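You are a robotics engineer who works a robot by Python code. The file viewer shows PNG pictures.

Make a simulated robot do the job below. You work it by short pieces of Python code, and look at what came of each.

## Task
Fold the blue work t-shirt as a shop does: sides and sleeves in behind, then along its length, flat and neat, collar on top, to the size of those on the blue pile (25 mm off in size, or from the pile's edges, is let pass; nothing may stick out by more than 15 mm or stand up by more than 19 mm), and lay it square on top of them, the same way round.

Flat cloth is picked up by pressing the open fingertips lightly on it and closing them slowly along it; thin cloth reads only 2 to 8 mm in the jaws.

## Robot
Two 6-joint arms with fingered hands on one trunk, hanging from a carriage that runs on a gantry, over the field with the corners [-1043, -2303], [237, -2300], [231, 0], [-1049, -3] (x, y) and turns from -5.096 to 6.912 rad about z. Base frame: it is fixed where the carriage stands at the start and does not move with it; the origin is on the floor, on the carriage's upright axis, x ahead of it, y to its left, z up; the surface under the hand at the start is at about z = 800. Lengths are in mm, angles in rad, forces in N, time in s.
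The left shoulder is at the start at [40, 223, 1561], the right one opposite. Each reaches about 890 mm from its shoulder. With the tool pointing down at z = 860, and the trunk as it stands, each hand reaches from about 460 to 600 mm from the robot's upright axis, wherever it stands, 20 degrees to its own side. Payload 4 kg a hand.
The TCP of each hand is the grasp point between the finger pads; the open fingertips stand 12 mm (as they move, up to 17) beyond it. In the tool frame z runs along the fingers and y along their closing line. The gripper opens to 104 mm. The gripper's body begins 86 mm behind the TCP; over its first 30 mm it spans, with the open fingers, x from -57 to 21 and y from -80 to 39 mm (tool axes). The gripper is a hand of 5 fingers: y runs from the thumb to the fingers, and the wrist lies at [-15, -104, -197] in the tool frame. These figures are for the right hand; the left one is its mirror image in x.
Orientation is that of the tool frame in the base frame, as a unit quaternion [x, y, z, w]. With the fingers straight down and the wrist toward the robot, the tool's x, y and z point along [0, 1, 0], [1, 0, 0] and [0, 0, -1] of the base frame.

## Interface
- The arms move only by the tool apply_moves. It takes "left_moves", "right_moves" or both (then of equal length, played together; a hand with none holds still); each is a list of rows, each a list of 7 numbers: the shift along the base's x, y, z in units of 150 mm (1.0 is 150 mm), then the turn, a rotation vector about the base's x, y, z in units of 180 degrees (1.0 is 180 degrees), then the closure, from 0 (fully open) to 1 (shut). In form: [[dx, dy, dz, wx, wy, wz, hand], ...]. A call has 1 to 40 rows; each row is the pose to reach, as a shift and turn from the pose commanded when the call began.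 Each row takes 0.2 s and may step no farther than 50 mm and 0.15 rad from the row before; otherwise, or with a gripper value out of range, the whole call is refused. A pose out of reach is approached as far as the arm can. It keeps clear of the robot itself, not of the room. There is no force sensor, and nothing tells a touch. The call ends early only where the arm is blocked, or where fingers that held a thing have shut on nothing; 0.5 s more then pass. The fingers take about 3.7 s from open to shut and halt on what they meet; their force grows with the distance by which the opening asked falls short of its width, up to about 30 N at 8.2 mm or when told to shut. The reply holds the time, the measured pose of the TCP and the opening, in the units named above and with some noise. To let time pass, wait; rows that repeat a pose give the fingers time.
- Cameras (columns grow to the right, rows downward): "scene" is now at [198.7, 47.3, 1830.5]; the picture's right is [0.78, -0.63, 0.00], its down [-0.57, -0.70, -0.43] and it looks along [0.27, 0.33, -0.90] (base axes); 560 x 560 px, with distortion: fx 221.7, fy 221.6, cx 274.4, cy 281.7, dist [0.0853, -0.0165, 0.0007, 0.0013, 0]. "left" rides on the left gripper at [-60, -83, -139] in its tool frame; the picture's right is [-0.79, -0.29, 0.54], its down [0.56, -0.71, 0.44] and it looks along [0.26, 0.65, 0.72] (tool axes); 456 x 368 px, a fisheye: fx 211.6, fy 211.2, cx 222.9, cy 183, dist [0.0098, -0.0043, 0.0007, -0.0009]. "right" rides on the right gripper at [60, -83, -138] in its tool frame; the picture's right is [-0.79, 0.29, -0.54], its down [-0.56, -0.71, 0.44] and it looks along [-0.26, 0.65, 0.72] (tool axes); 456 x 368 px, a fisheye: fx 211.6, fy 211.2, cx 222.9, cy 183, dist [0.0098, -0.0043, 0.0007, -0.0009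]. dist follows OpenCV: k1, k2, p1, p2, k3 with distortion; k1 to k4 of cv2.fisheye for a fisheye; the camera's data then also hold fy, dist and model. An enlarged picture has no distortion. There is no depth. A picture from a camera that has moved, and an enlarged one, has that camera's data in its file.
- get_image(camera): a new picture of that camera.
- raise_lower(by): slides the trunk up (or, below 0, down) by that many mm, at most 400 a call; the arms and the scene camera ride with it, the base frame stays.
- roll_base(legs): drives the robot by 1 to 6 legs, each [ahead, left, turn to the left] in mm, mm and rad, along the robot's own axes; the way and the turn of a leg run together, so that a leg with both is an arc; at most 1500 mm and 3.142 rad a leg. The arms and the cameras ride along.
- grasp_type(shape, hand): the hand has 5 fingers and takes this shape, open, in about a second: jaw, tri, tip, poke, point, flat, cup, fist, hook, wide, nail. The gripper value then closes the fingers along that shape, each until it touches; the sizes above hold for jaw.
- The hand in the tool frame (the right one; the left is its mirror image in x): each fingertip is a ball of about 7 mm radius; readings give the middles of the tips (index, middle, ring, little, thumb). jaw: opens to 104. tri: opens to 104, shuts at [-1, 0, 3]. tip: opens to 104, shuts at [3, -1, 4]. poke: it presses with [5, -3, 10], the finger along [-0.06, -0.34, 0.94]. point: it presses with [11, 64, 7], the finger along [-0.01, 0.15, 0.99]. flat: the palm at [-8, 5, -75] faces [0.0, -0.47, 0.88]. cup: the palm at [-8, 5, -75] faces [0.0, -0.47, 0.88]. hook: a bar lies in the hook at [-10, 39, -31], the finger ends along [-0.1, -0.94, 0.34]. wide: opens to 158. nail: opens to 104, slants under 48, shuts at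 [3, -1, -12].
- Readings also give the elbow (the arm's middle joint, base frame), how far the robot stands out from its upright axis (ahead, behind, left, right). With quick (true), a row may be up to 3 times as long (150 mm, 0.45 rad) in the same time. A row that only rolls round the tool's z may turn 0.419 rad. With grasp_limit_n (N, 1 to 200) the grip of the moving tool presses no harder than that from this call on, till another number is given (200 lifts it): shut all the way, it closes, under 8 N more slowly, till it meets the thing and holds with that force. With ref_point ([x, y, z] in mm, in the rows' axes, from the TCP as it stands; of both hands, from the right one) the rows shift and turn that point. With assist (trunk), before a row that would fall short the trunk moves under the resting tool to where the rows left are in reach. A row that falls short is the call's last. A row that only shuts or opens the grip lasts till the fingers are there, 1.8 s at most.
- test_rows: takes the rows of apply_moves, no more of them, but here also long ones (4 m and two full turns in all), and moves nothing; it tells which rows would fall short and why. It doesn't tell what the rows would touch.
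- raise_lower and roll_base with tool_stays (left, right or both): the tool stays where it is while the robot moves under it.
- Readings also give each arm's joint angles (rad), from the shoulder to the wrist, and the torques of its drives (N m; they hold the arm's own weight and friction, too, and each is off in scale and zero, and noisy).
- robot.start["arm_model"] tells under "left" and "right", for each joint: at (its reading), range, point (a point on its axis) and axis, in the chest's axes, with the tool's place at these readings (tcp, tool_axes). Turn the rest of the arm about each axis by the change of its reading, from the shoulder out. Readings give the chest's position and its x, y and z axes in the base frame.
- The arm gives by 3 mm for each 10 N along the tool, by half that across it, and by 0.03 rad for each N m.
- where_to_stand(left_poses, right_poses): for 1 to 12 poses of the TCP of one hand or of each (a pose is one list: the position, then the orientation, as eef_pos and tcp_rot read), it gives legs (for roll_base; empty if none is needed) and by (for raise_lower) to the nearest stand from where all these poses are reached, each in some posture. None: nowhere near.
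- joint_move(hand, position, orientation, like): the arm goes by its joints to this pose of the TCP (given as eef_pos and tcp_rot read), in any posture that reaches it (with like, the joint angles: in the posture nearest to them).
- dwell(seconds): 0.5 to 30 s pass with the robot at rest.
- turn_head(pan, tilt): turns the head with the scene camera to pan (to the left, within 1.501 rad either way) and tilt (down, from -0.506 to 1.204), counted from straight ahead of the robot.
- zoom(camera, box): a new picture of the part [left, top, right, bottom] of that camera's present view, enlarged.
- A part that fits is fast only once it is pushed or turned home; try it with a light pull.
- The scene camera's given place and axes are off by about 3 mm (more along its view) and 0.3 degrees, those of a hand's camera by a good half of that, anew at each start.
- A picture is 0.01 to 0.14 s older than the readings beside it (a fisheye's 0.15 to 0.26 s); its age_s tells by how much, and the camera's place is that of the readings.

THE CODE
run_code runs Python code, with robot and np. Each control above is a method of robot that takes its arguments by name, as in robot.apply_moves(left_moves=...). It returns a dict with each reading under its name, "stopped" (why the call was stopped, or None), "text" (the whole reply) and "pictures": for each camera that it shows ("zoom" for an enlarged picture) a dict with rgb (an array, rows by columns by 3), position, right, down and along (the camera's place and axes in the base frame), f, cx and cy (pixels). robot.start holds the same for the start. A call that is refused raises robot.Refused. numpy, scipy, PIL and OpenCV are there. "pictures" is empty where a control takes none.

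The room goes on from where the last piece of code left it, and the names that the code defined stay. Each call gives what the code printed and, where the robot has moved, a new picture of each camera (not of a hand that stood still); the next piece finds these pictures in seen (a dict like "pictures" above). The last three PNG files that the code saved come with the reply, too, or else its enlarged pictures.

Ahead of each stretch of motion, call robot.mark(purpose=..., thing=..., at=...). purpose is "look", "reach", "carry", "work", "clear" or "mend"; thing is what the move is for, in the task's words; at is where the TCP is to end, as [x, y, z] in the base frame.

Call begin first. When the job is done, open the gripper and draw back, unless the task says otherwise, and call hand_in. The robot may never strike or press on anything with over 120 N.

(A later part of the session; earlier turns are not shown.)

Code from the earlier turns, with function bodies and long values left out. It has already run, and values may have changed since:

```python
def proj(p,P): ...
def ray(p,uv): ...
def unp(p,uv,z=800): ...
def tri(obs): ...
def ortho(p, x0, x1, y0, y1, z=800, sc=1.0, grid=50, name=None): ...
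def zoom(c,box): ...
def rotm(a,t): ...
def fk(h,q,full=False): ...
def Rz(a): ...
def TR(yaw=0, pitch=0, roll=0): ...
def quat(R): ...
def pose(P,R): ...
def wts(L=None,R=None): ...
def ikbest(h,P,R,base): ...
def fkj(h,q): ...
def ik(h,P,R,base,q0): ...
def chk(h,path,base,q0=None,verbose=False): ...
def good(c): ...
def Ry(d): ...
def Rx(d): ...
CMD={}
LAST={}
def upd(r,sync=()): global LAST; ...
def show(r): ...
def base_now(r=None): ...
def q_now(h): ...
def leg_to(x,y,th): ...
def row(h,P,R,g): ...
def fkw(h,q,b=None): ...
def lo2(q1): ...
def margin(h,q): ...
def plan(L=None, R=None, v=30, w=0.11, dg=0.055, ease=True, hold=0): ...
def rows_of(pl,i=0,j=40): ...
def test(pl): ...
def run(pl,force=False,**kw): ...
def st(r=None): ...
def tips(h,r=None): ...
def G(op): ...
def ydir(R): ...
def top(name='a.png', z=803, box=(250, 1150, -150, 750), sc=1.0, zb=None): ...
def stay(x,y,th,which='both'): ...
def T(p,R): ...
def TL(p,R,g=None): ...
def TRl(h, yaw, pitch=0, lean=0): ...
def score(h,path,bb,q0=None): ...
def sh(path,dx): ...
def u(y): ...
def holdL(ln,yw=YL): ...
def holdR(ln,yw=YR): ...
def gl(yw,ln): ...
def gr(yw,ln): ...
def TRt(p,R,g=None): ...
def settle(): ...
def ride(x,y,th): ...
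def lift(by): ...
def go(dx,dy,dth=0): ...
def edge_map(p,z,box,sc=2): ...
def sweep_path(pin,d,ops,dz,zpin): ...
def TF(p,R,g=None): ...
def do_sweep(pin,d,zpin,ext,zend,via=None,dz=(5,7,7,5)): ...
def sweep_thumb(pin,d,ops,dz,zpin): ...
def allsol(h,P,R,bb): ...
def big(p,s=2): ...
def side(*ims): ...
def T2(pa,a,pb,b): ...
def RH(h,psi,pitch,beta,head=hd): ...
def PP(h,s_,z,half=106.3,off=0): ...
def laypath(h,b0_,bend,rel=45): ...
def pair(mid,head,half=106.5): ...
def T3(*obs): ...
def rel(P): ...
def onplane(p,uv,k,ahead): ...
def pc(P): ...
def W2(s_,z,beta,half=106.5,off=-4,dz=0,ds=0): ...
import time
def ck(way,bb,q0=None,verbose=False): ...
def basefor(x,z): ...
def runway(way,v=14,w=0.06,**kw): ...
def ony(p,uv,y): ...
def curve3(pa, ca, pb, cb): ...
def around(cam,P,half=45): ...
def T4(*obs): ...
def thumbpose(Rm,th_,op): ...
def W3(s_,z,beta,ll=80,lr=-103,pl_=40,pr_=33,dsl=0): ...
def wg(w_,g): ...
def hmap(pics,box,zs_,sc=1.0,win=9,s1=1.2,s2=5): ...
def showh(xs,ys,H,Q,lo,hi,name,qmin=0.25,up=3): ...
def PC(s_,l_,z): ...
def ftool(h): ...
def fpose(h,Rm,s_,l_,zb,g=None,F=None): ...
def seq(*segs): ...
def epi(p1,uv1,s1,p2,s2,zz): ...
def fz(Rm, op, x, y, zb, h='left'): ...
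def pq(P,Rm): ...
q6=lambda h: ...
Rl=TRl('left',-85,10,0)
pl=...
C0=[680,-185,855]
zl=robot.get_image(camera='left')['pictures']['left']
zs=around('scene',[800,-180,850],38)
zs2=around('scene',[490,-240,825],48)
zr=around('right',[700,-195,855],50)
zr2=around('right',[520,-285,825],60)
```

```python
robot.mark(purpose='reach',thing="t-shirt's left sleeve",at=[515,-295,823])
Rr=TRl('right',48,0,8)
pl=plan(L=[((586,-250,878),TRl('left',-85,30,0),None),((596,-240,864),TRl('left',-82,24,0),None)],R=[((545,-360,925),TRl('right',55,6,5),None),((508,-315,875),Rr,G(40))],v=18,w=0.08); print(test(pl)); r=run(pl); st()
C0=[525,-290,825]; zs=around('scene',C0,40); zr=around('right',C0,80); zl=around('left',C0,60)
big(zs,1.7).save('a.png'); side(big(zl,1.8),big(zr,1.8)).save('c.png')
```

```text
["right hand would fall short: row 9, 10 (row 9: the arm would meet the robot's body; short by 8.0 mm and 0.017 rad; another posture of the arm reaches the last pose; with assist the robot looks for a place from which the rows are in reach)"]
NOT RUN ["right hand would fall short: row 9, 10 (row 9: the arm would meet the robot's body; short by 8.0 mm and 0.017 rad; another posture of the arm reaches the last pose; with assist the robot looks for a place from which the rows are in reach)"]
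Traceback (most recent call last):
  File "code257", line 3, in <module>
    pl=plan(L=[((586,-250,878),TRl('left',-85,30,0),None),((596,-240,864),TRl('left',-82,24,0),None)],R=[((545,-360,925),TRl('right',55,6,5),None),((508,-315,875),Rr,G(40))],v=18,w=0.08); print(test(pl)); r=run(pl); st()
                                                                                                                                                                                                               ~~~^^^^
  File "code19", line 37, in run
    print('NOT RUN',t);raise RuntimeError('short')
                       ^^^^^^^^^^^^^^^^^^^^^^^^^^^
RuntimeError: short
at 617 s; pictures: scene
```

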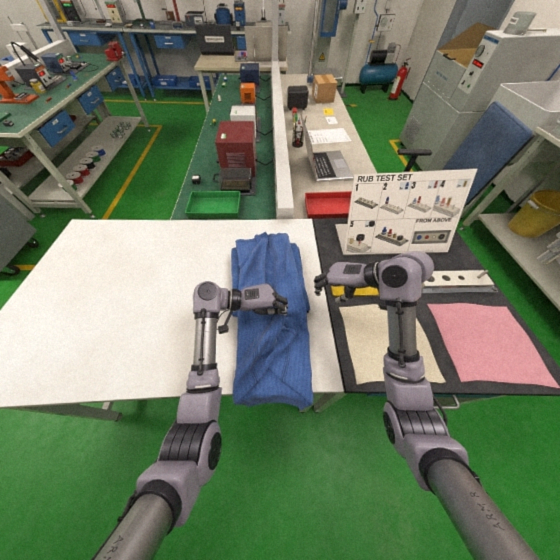

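```python
for (y_,p_,l_) in [(55,0,20),(65,0,15),(55,0,28),(70,0,22),(80,0,15)]:
    Rr=TRl('right',y_,p_,l_)
    t=test(plan(L=[((586,-250,878),TRl('left',-85,30,0),None),((596,-240,864),TRl('left',-82,24,0),None),(None,None,None),(None,None,None)],R=[((545,-360,925),TRl('right',60,6,10),None),((512,-310,875),Rr,G(40)),((518,-290,822),Rr,None),((495,-318,825),Rr,None)],v=18,w=0.08))
    print((y_,p_,l_),t[0][:170])
```

```text
(55, 0, 20) every row is in reach
(65, 0, 15) every row is in reach
(55, 0, 28) every row is in reach
(70, 0, 22) right hand would fall short: row 9 (row 9: joint 5 at its end (1 is at the shoulder); short by 17.0 mm and 0.052 rad; another posture of the arm reaches the last pose; wi
(80, 0, 15) right hand would fall short: row 8, 9, 10, 11 (row 8: joint 5 at its end (1 is at the shoulder); short by 5.0 mm and 0.035 rad; another posture of the arm reaches the las
at 617 s; pictures: scene
```

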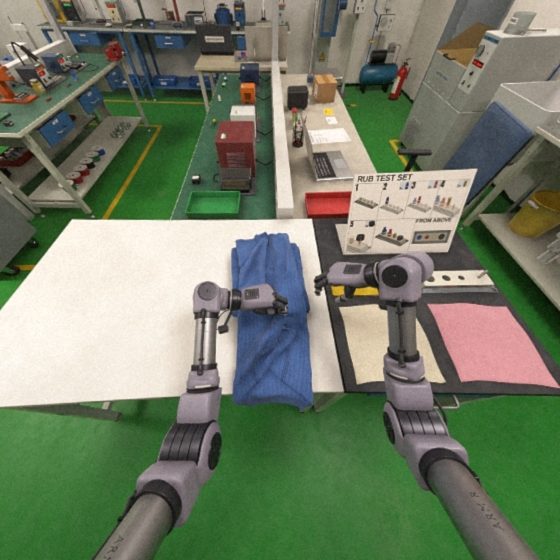

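```python
Rr=TRl('right',52,0,20)
pl=plan(L=[((586,-250,878),TRl('left',-85,30,0),None),((596,-240,864),TRl('left',-82,24,0),None)],R=[((540,-365,925),TRl('right',58,6,10),None),((506,-318,868),Rr,G(40))],v=18,w=0.08); print(test(pl)); r=run(pl); st()
C0=[525,-290,825]; zs=around('scene',C0,40); zr=around('right',C0,80); zl=around('left',C0,60)
big(zs,1.7).save('a.png'); side(big(zl,1.8),big(zr,1.8)).save('c.png')
xs,ys,H,Q=hmap([zs,zl,zr],(470,590,-350,-220),np.arange(800,870,0.5),win=3.5,sc=2,s1=0.8,s2=3)
showh(xs,ys,H,Q,805,855,'b.png',up=3)
```

```text
['every row is in reach']
left pos [596.4, -239.7, 864.4] err [0.4 0.3 0.4] open 2.1 q [0.635, -0.262, 0.0, 1.246, 0.824, -1.602, -1.22] tq [22.4, -4.42, 0.13, 10.78, 0.68, 0.4, -0.06]
right pos [506.2, -318.2, 868.3] err [ 0.2 -0.2  0.3] open 40.7 q [0.337, -0.082, 0.0, 1.88, 0.627, -1.878, -0.393] tq [10.34, -1.94, -0.16, 5.52, -0.04, 0.42, 0.16]
base [ 1.7400e+01 -2.3940e+02  7.8000e-02  1.2344e+03] t 619.1
at 619 s; pictures: scene, right, left, a.png, c.png, b.png
```

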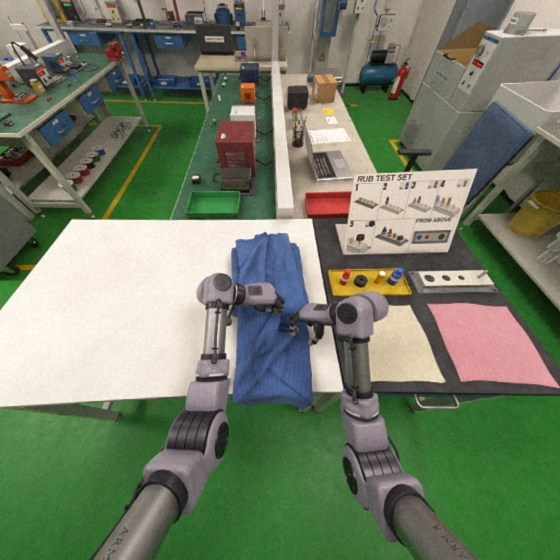

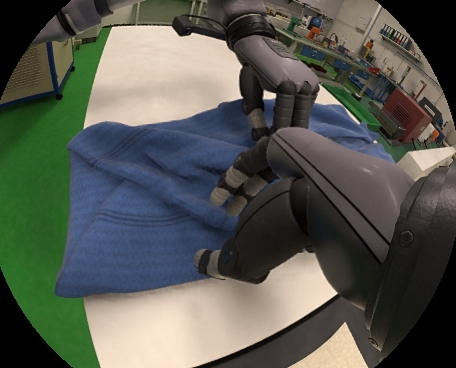

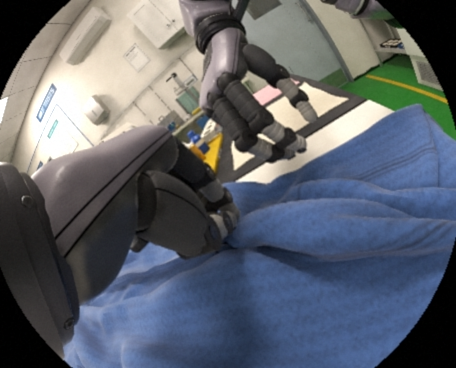

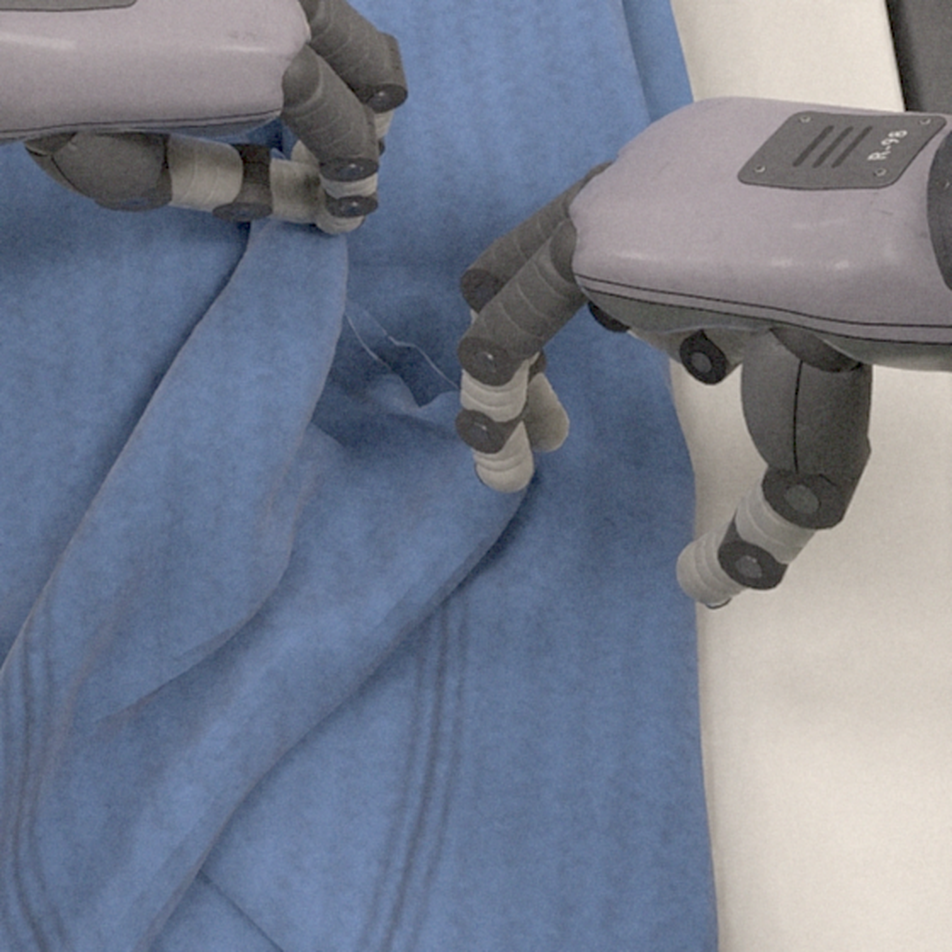

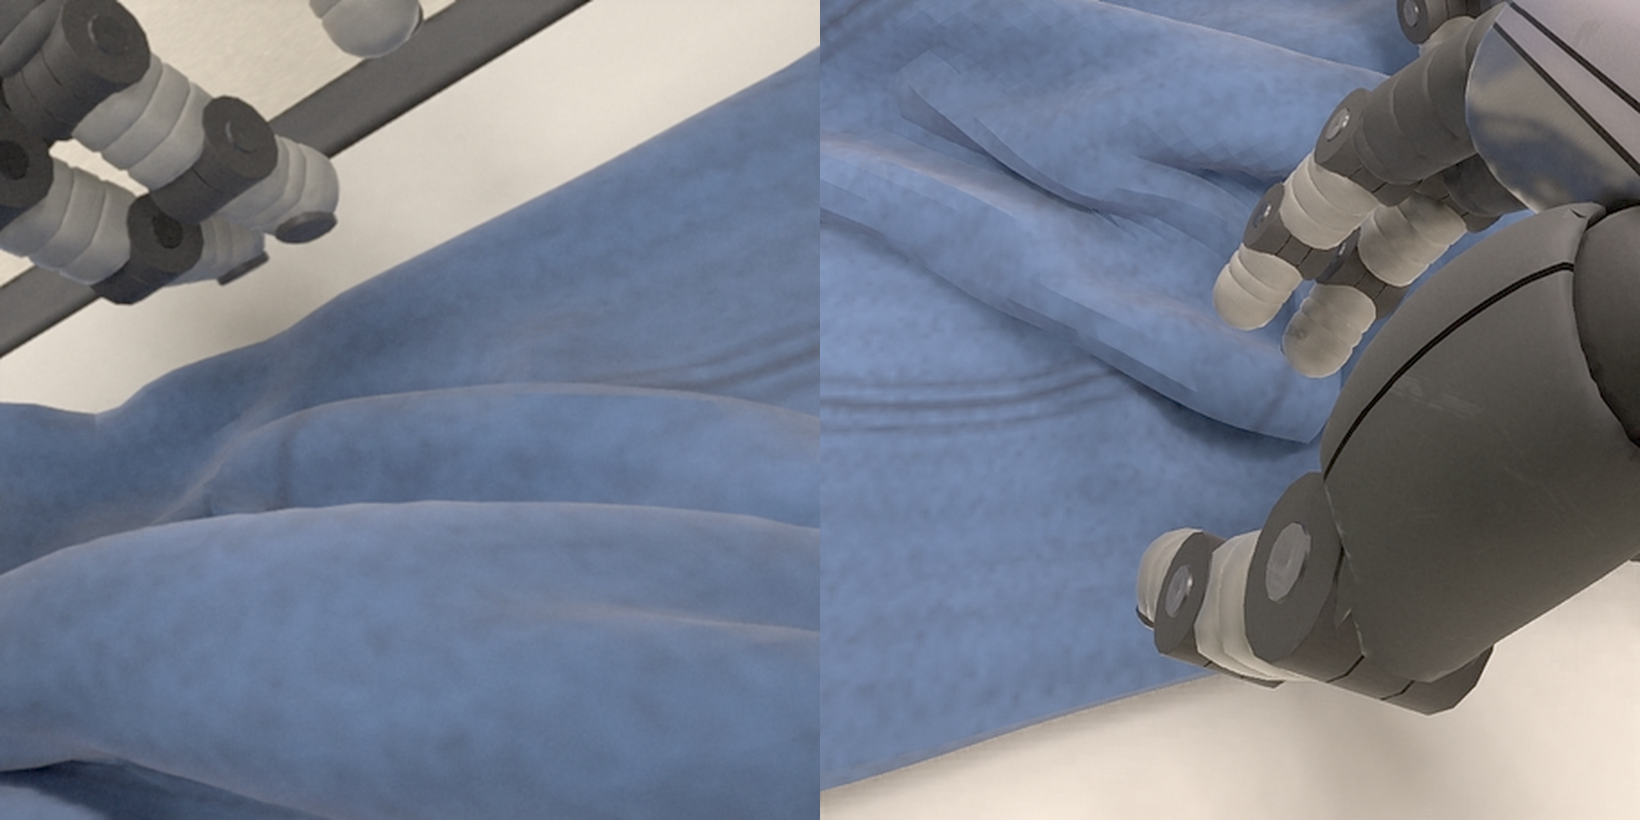

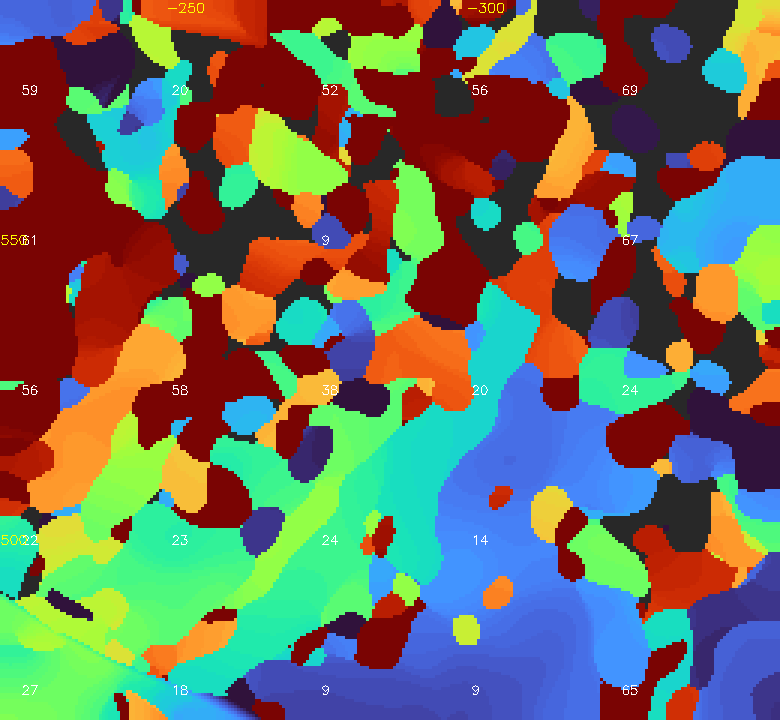

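```python
pl=seq(dict(R=[((516,-290,850),None,G(34)),((518,-287,827.5),None,None)],v=12),dict(R=[(None,None,1.0)],dg=0.05,hold=2))
print(test(pl)); r=run(pl); print(LAST['right_opening'])
robot.mark(purpose='work',thing="t-shirt's left sleeve",at=[492,-312,835])
pl=plan(R=[((505,-300,838),None,None),((493,-311,836),TRl('right',50,2,22),None)],v=7); print(test(pl)); r=run(pl); st()
C0=[525,-260,825]; zs=around('scene',C0,55); zr=around('right',C0,110); zl=around('left',C0,80)
big(zs,1.7).save('a.png'); side(big(zl,1.8),big(zr,1.8)).save('c.png')
```

```text
['every row is in reach']
4.1
['every row is in reach']
left pos [596.1, -240.0, 864.3] err [0.1 0.  0.3] open 2.1 q [0.634, -0.262, 0.0, 1.248, 0.824, -1.602, -1.22] tq [22.01, -4.74, 0.07, 11.08, 0.55, 0.39, -0.03]
right pos [493.1, -310.5, 836.7] err [0.1 0.5 0.7] open 3.5 q [0.251, -0.077, 0.0, 1.874, 0.656, -1.775, -0.41] tq [8.59, -1.09, -0.29, 5.96, 0.05, 0.52, 0.21]
base [ 1.7400e+01 -2.3940e+02  7.8000e-02  1.2344e+03] t 625.7
at 626 s; pictures: scene, right, a.png, c.png
```

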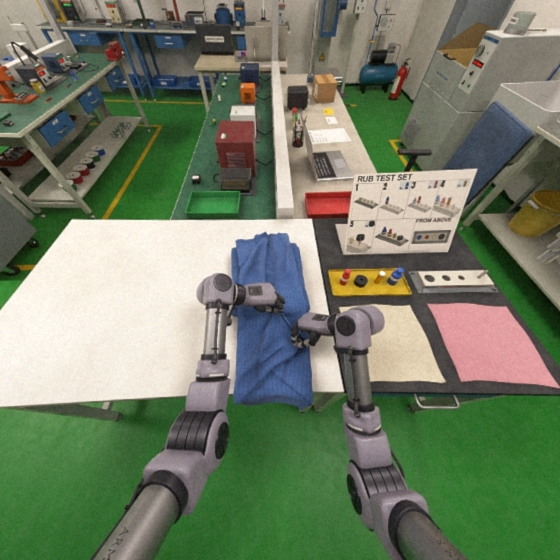

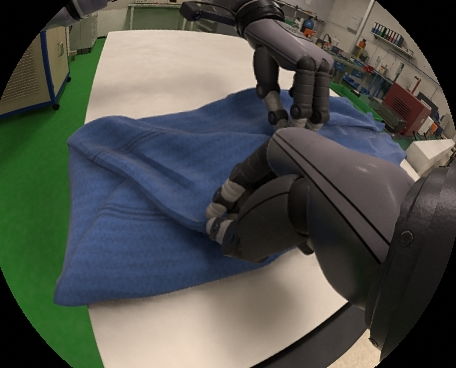

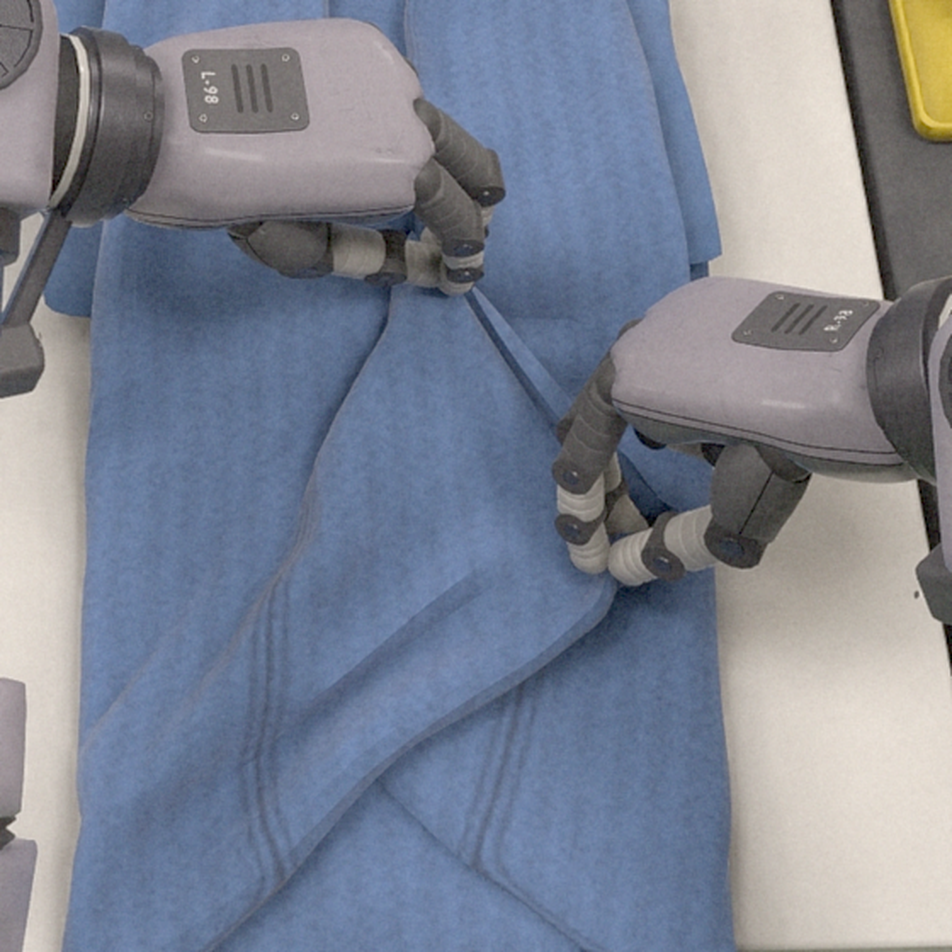

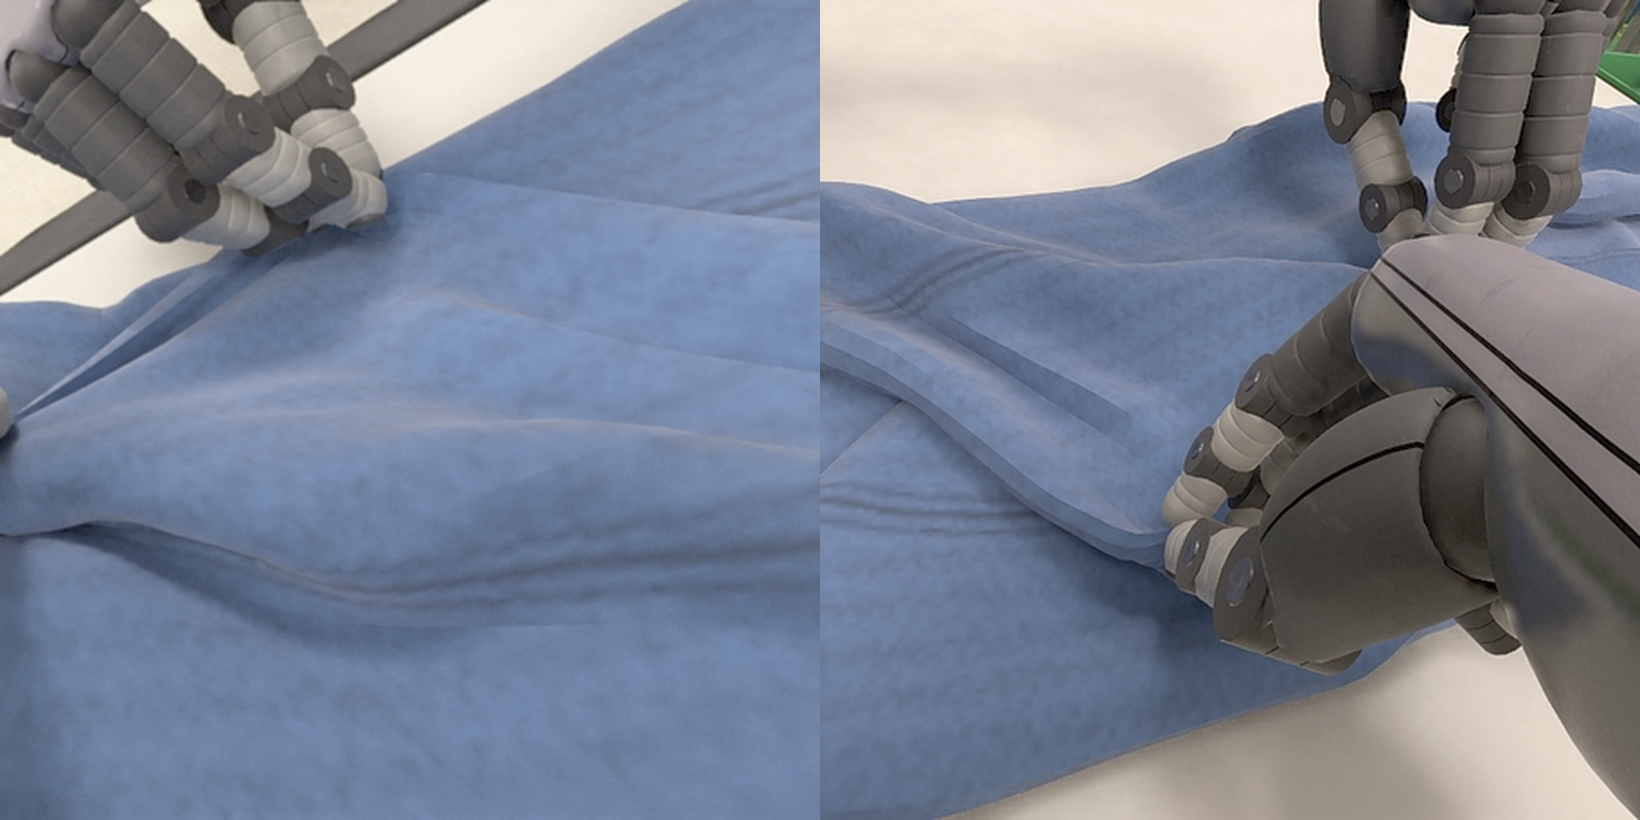

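```python
pl=seq(dict(L=[((597,-250,862),None,None)],R=[((499,-319,826),None,None)],v=7))
r=run(pl)
robot.mark(purpose='clear',thing="t-shirt's left sleeve",at=[640,-120,975])
pl=seq(dict(L=[((598,-256,867),None,G(24))],R=[((499,-319,827),None,G(24))],dg=0.06,hold=1),
       dict(L=[((598,-254,895),None,G(30)),((640,-110,975),TRl('left',-50,15,0),G(60))],R=[((503,-324,855),None,G(30)),((600,-365,960),TRl('right',45,12,10),G(60))],v=22))
print(test(pl)); r=run(pl); st()
zs=around('scene',[640,-210,830],100); big(zs,1.7).save('a.png')
C0=[520,-220,825]; zs=around('scene',C0,62); zr=around('right',C0,120); zl=around('left',C0,120)
side(big(zl,1.8),big(zr,1.8)).save('c.png')
xs,ys,H,Q=hmap([zs,zl,zr],(400,680,-380,-70),np.arange(798,885,1.0),win=6)
showh(xs,ys,H,Q,800,870,'b.png',up=3)
```

```text
['every row is in reach']
left pos [640.6, -109.7, 975.5] err [0.6 0.3 0.5] open 58.2 q [0.677, -0.161, 0.0, 1.613, 0.534, -1.635, -0.67] tq [21.77, -1.96, 0.03, 10.42, 0.06, 0.62, -0.05]
right pos [600.8, -365.2, 960.3] err [ 0.8 -0.2  0.3] open 58.4 q [0.508, 0.094, 0.0, 1.871, 0.735, -1.693, -0.326] tq [12.43, 1.8, -0.32, 5.61, -0.01, 0.93, 0.2]
base [ 1.7500e+01 -2.3950e+02  7.8000e-02  1.2344e+03] t 631.5
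at 632 s; pictures: scene, right, left, a.png, c.png, b.png
```

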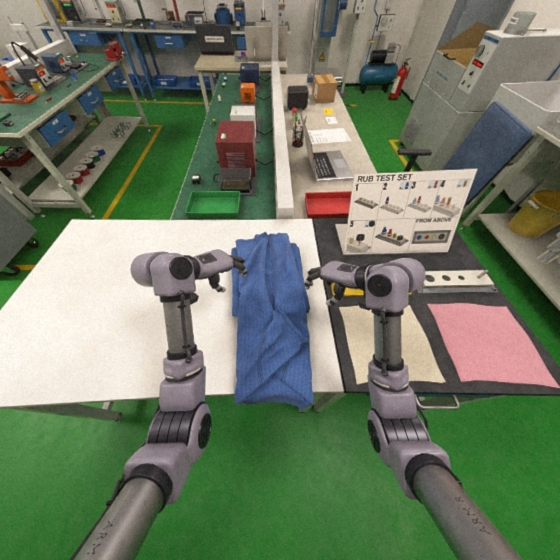

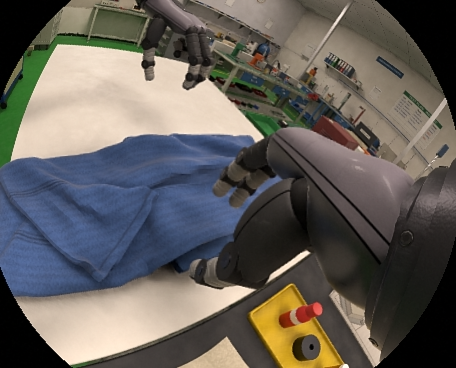

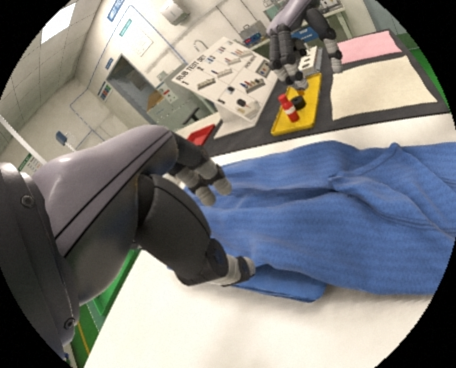

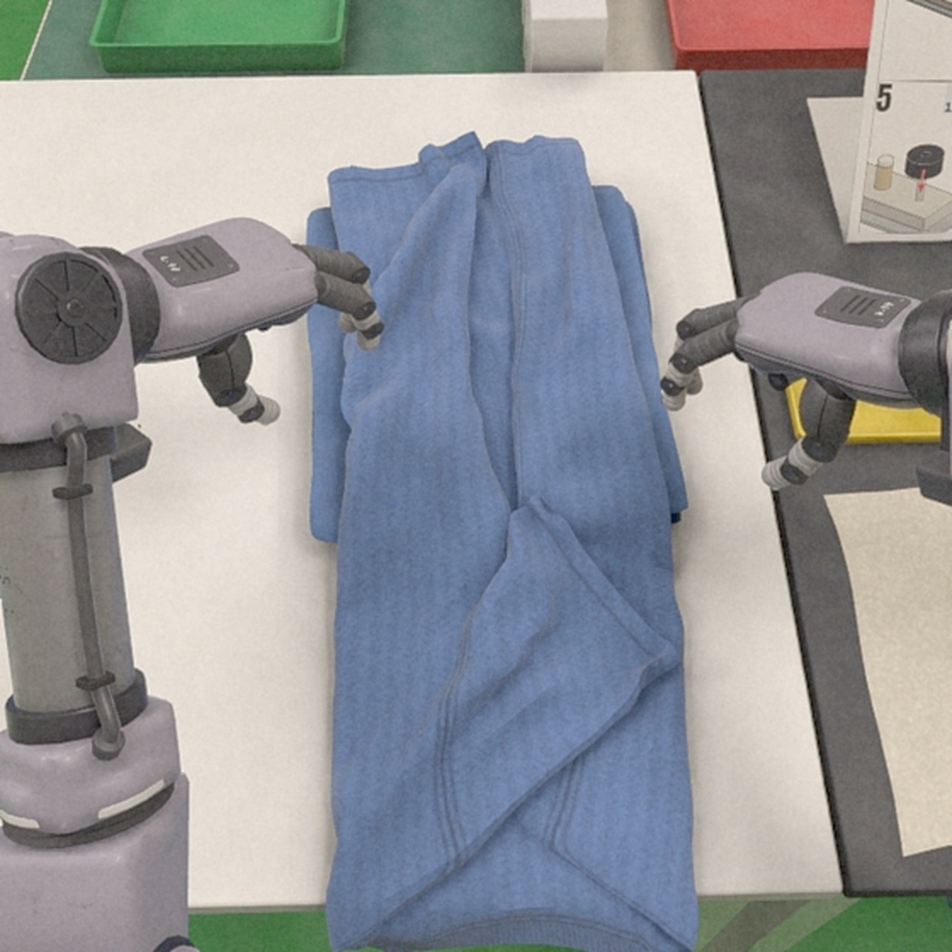

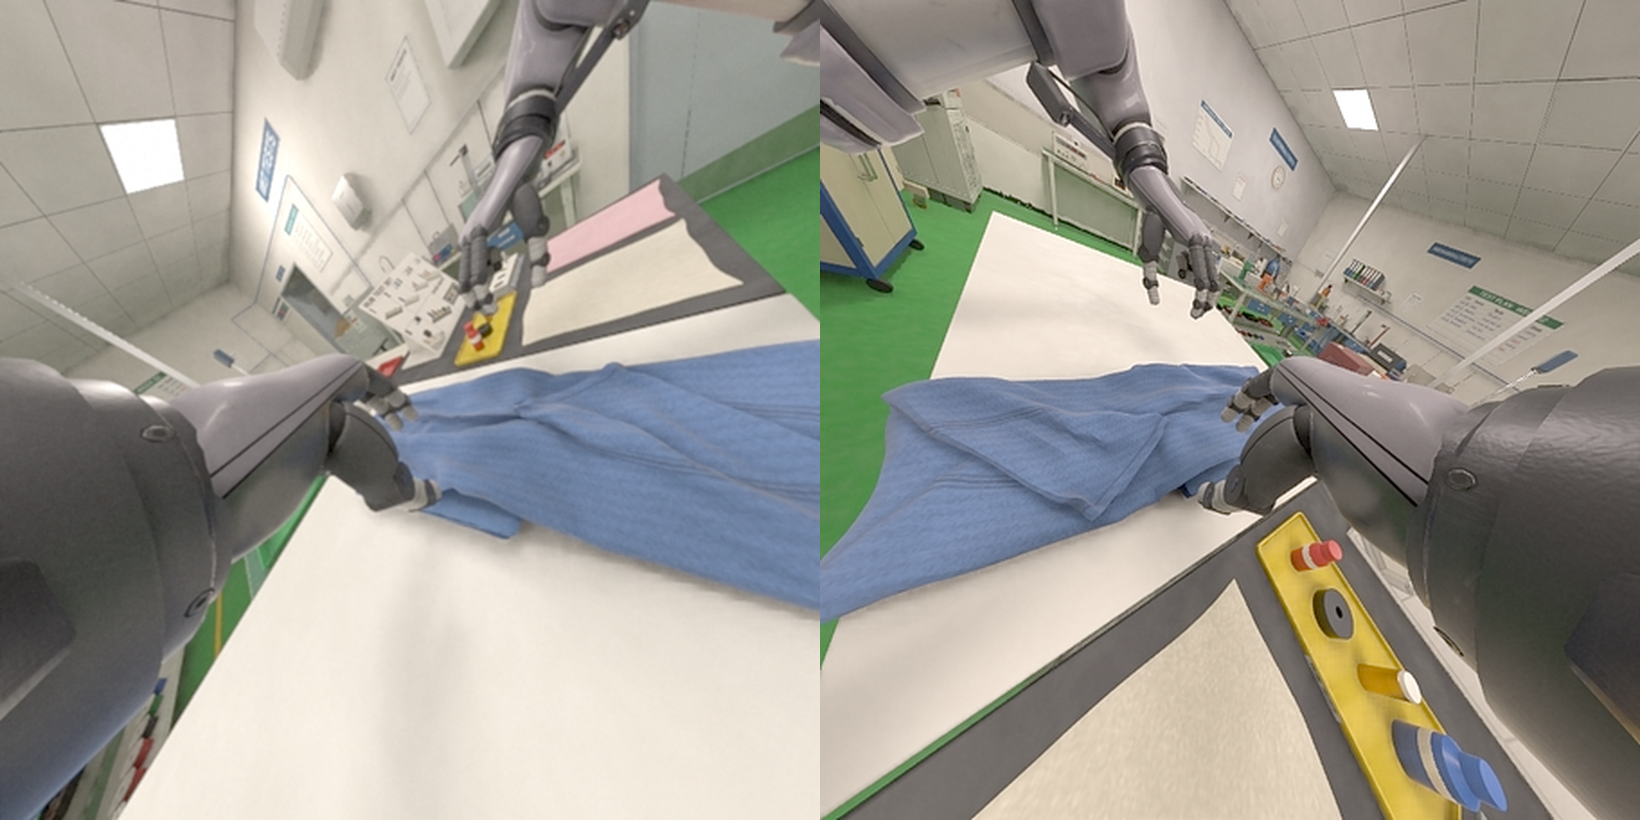

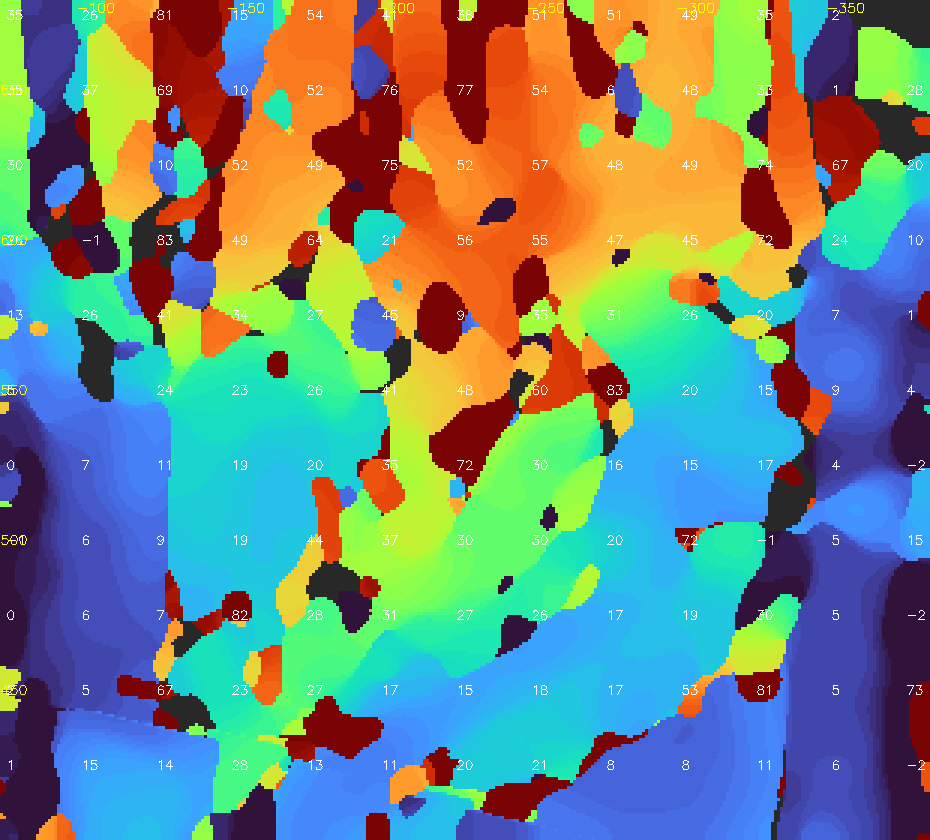

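```python
robot.mark(purpose='reach',thing="t-shirt's hem",at=[950,-197,860])
r=robot.grasp_type(shape='jaw',hand='left'); r=robot.grasp_type(shape='jaw',hand='right'); upd(r,('left','right'))
for h in ('left','right'): CMD[h]['g']=0
pl=plan(L=[((690,-100,945),TRl('left',-22,15,5),G(64))],R=[((690,-290,945),TRl('right',30,15,5),G(64))],v=25)
print(test(pl)); r=run(pl)
b=basefor(228,1234); bn=base_now(); r=go(b[0]-bn[0],b[1]+8-bn[1]); st()
time.sleep(0.6) if 'time' in globals() else None
zs=around('scene',[820,-200,850],80); big(zs,1.7).save('a.png')
pl_=robot.get_image(camera='left')['pictures']['left']; pr_=robot.get_image(camera='right')['pictures']['right']
side(big(pl_,1.8),big(pr_,1.8)).save('c.png')
```

```text
['every row is in reach']
left pos [902.3, -106.7, 946.0] err [0. 0. 0.] open 63.5 q [0.658, -0.243, 0.0, 1.471, 0.19, -1.316, -0.34] tq [22.51, -3.7, 0.07, 10.42, -0.41, 0.76, 0.0]
right pos [902.2, -297.1, 946.1] err [0. 0. 0.] open 64.6 q [0.609, -0.223, 0.0, 1.564, 0.201, -1.346, -0.34] tq [14.51, -4.8, -0.05, 6.21, -0.29, 0.78, 0.13]
base [ 2.2900e+02 -2.4510e+02  7.6000e-02  1.2344e+03] t 637.5
at 637 s; pictures: scene, right, left, a.png, c.png
```

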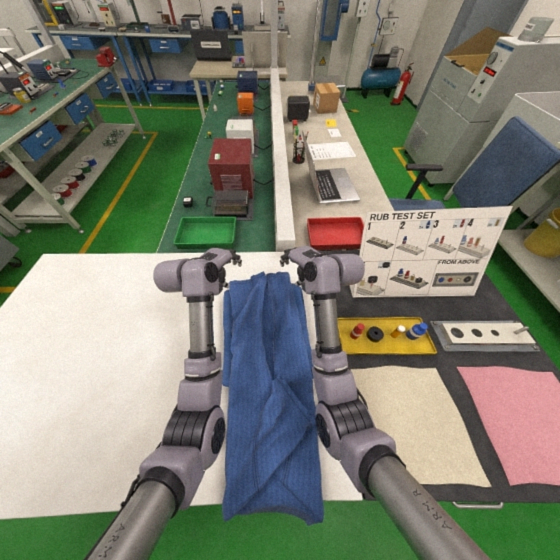

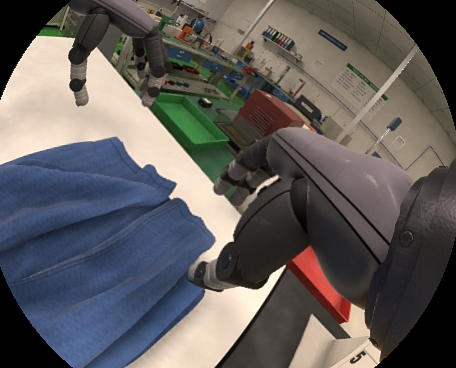

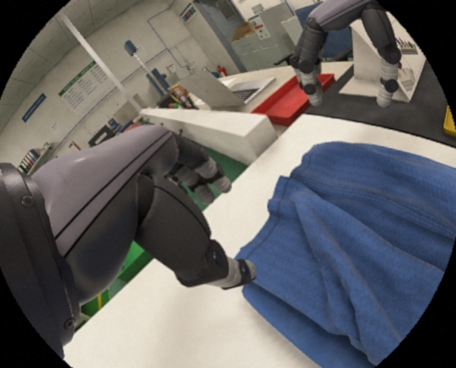

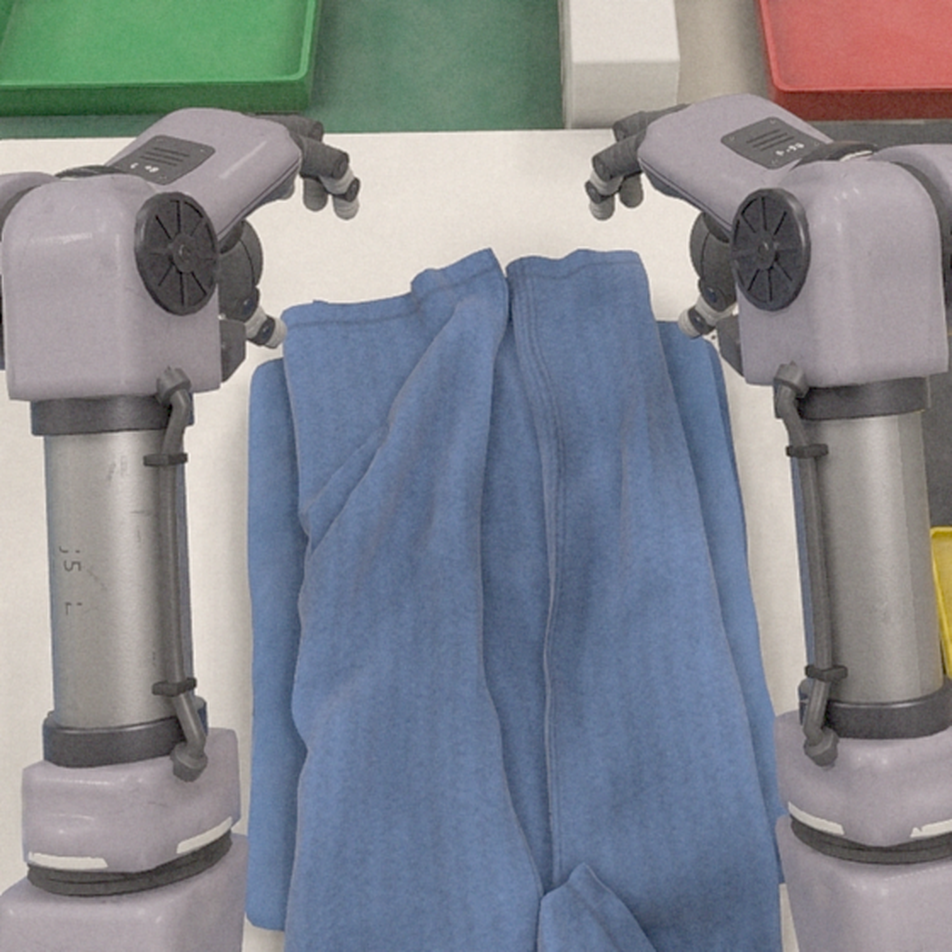

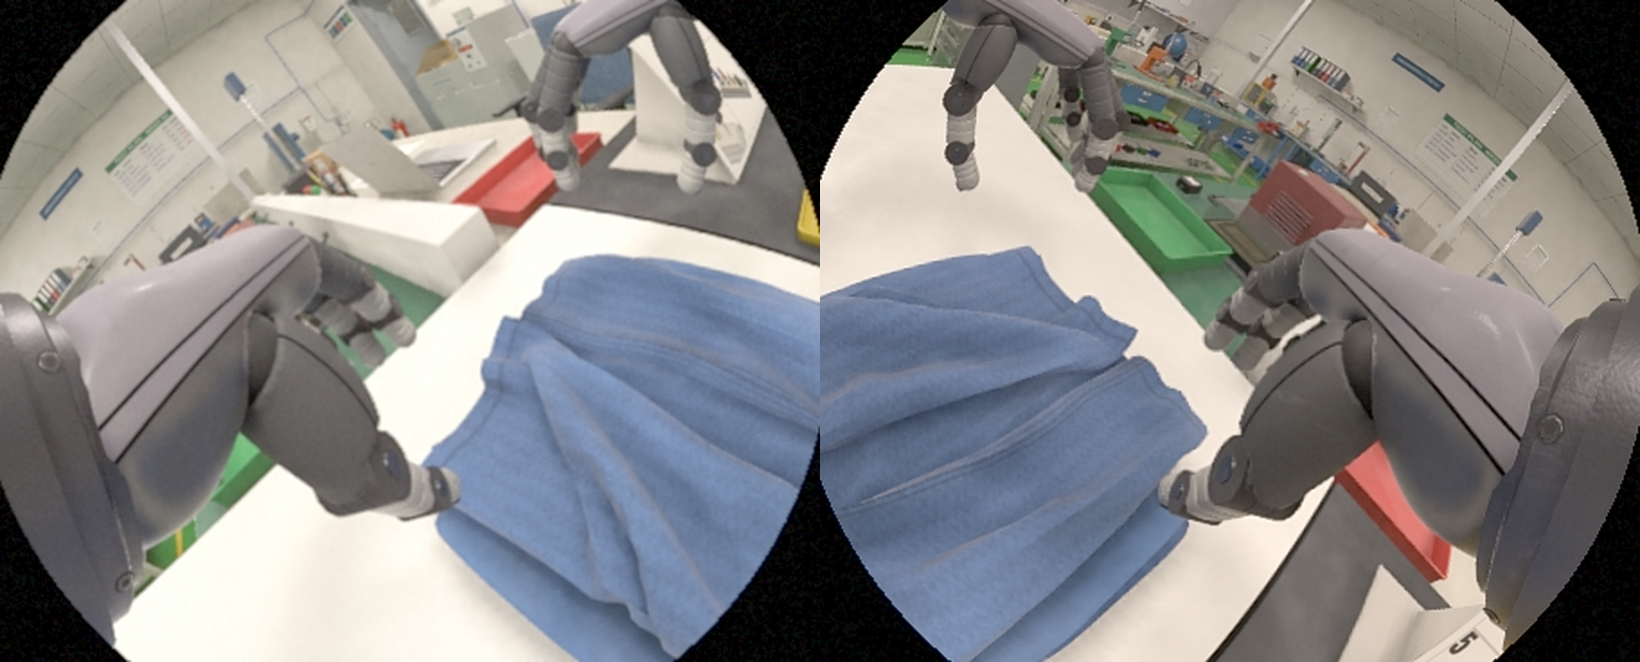

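```python
Z=top('a.png',z=850,box=(580,1020,-370,-40),sc=2.0)
C0=[900,-195,850]; zs=around('scene',C0,55); zl=around('left',C0,120); zr=around('right',C0,120)
xs,ys,H,Q=hmap([zs,zl,zr],(780,1010,-340,-60),np.arange(800,895,1.0),win=5)
showh(xs,ys,H,Q,825,880,'b.png',up=4)
side(big(zl,1.8),big(zr,1.8)).save('c.png')
```

```text
at 637 s; pictures: a.png, b.png, c.png
```

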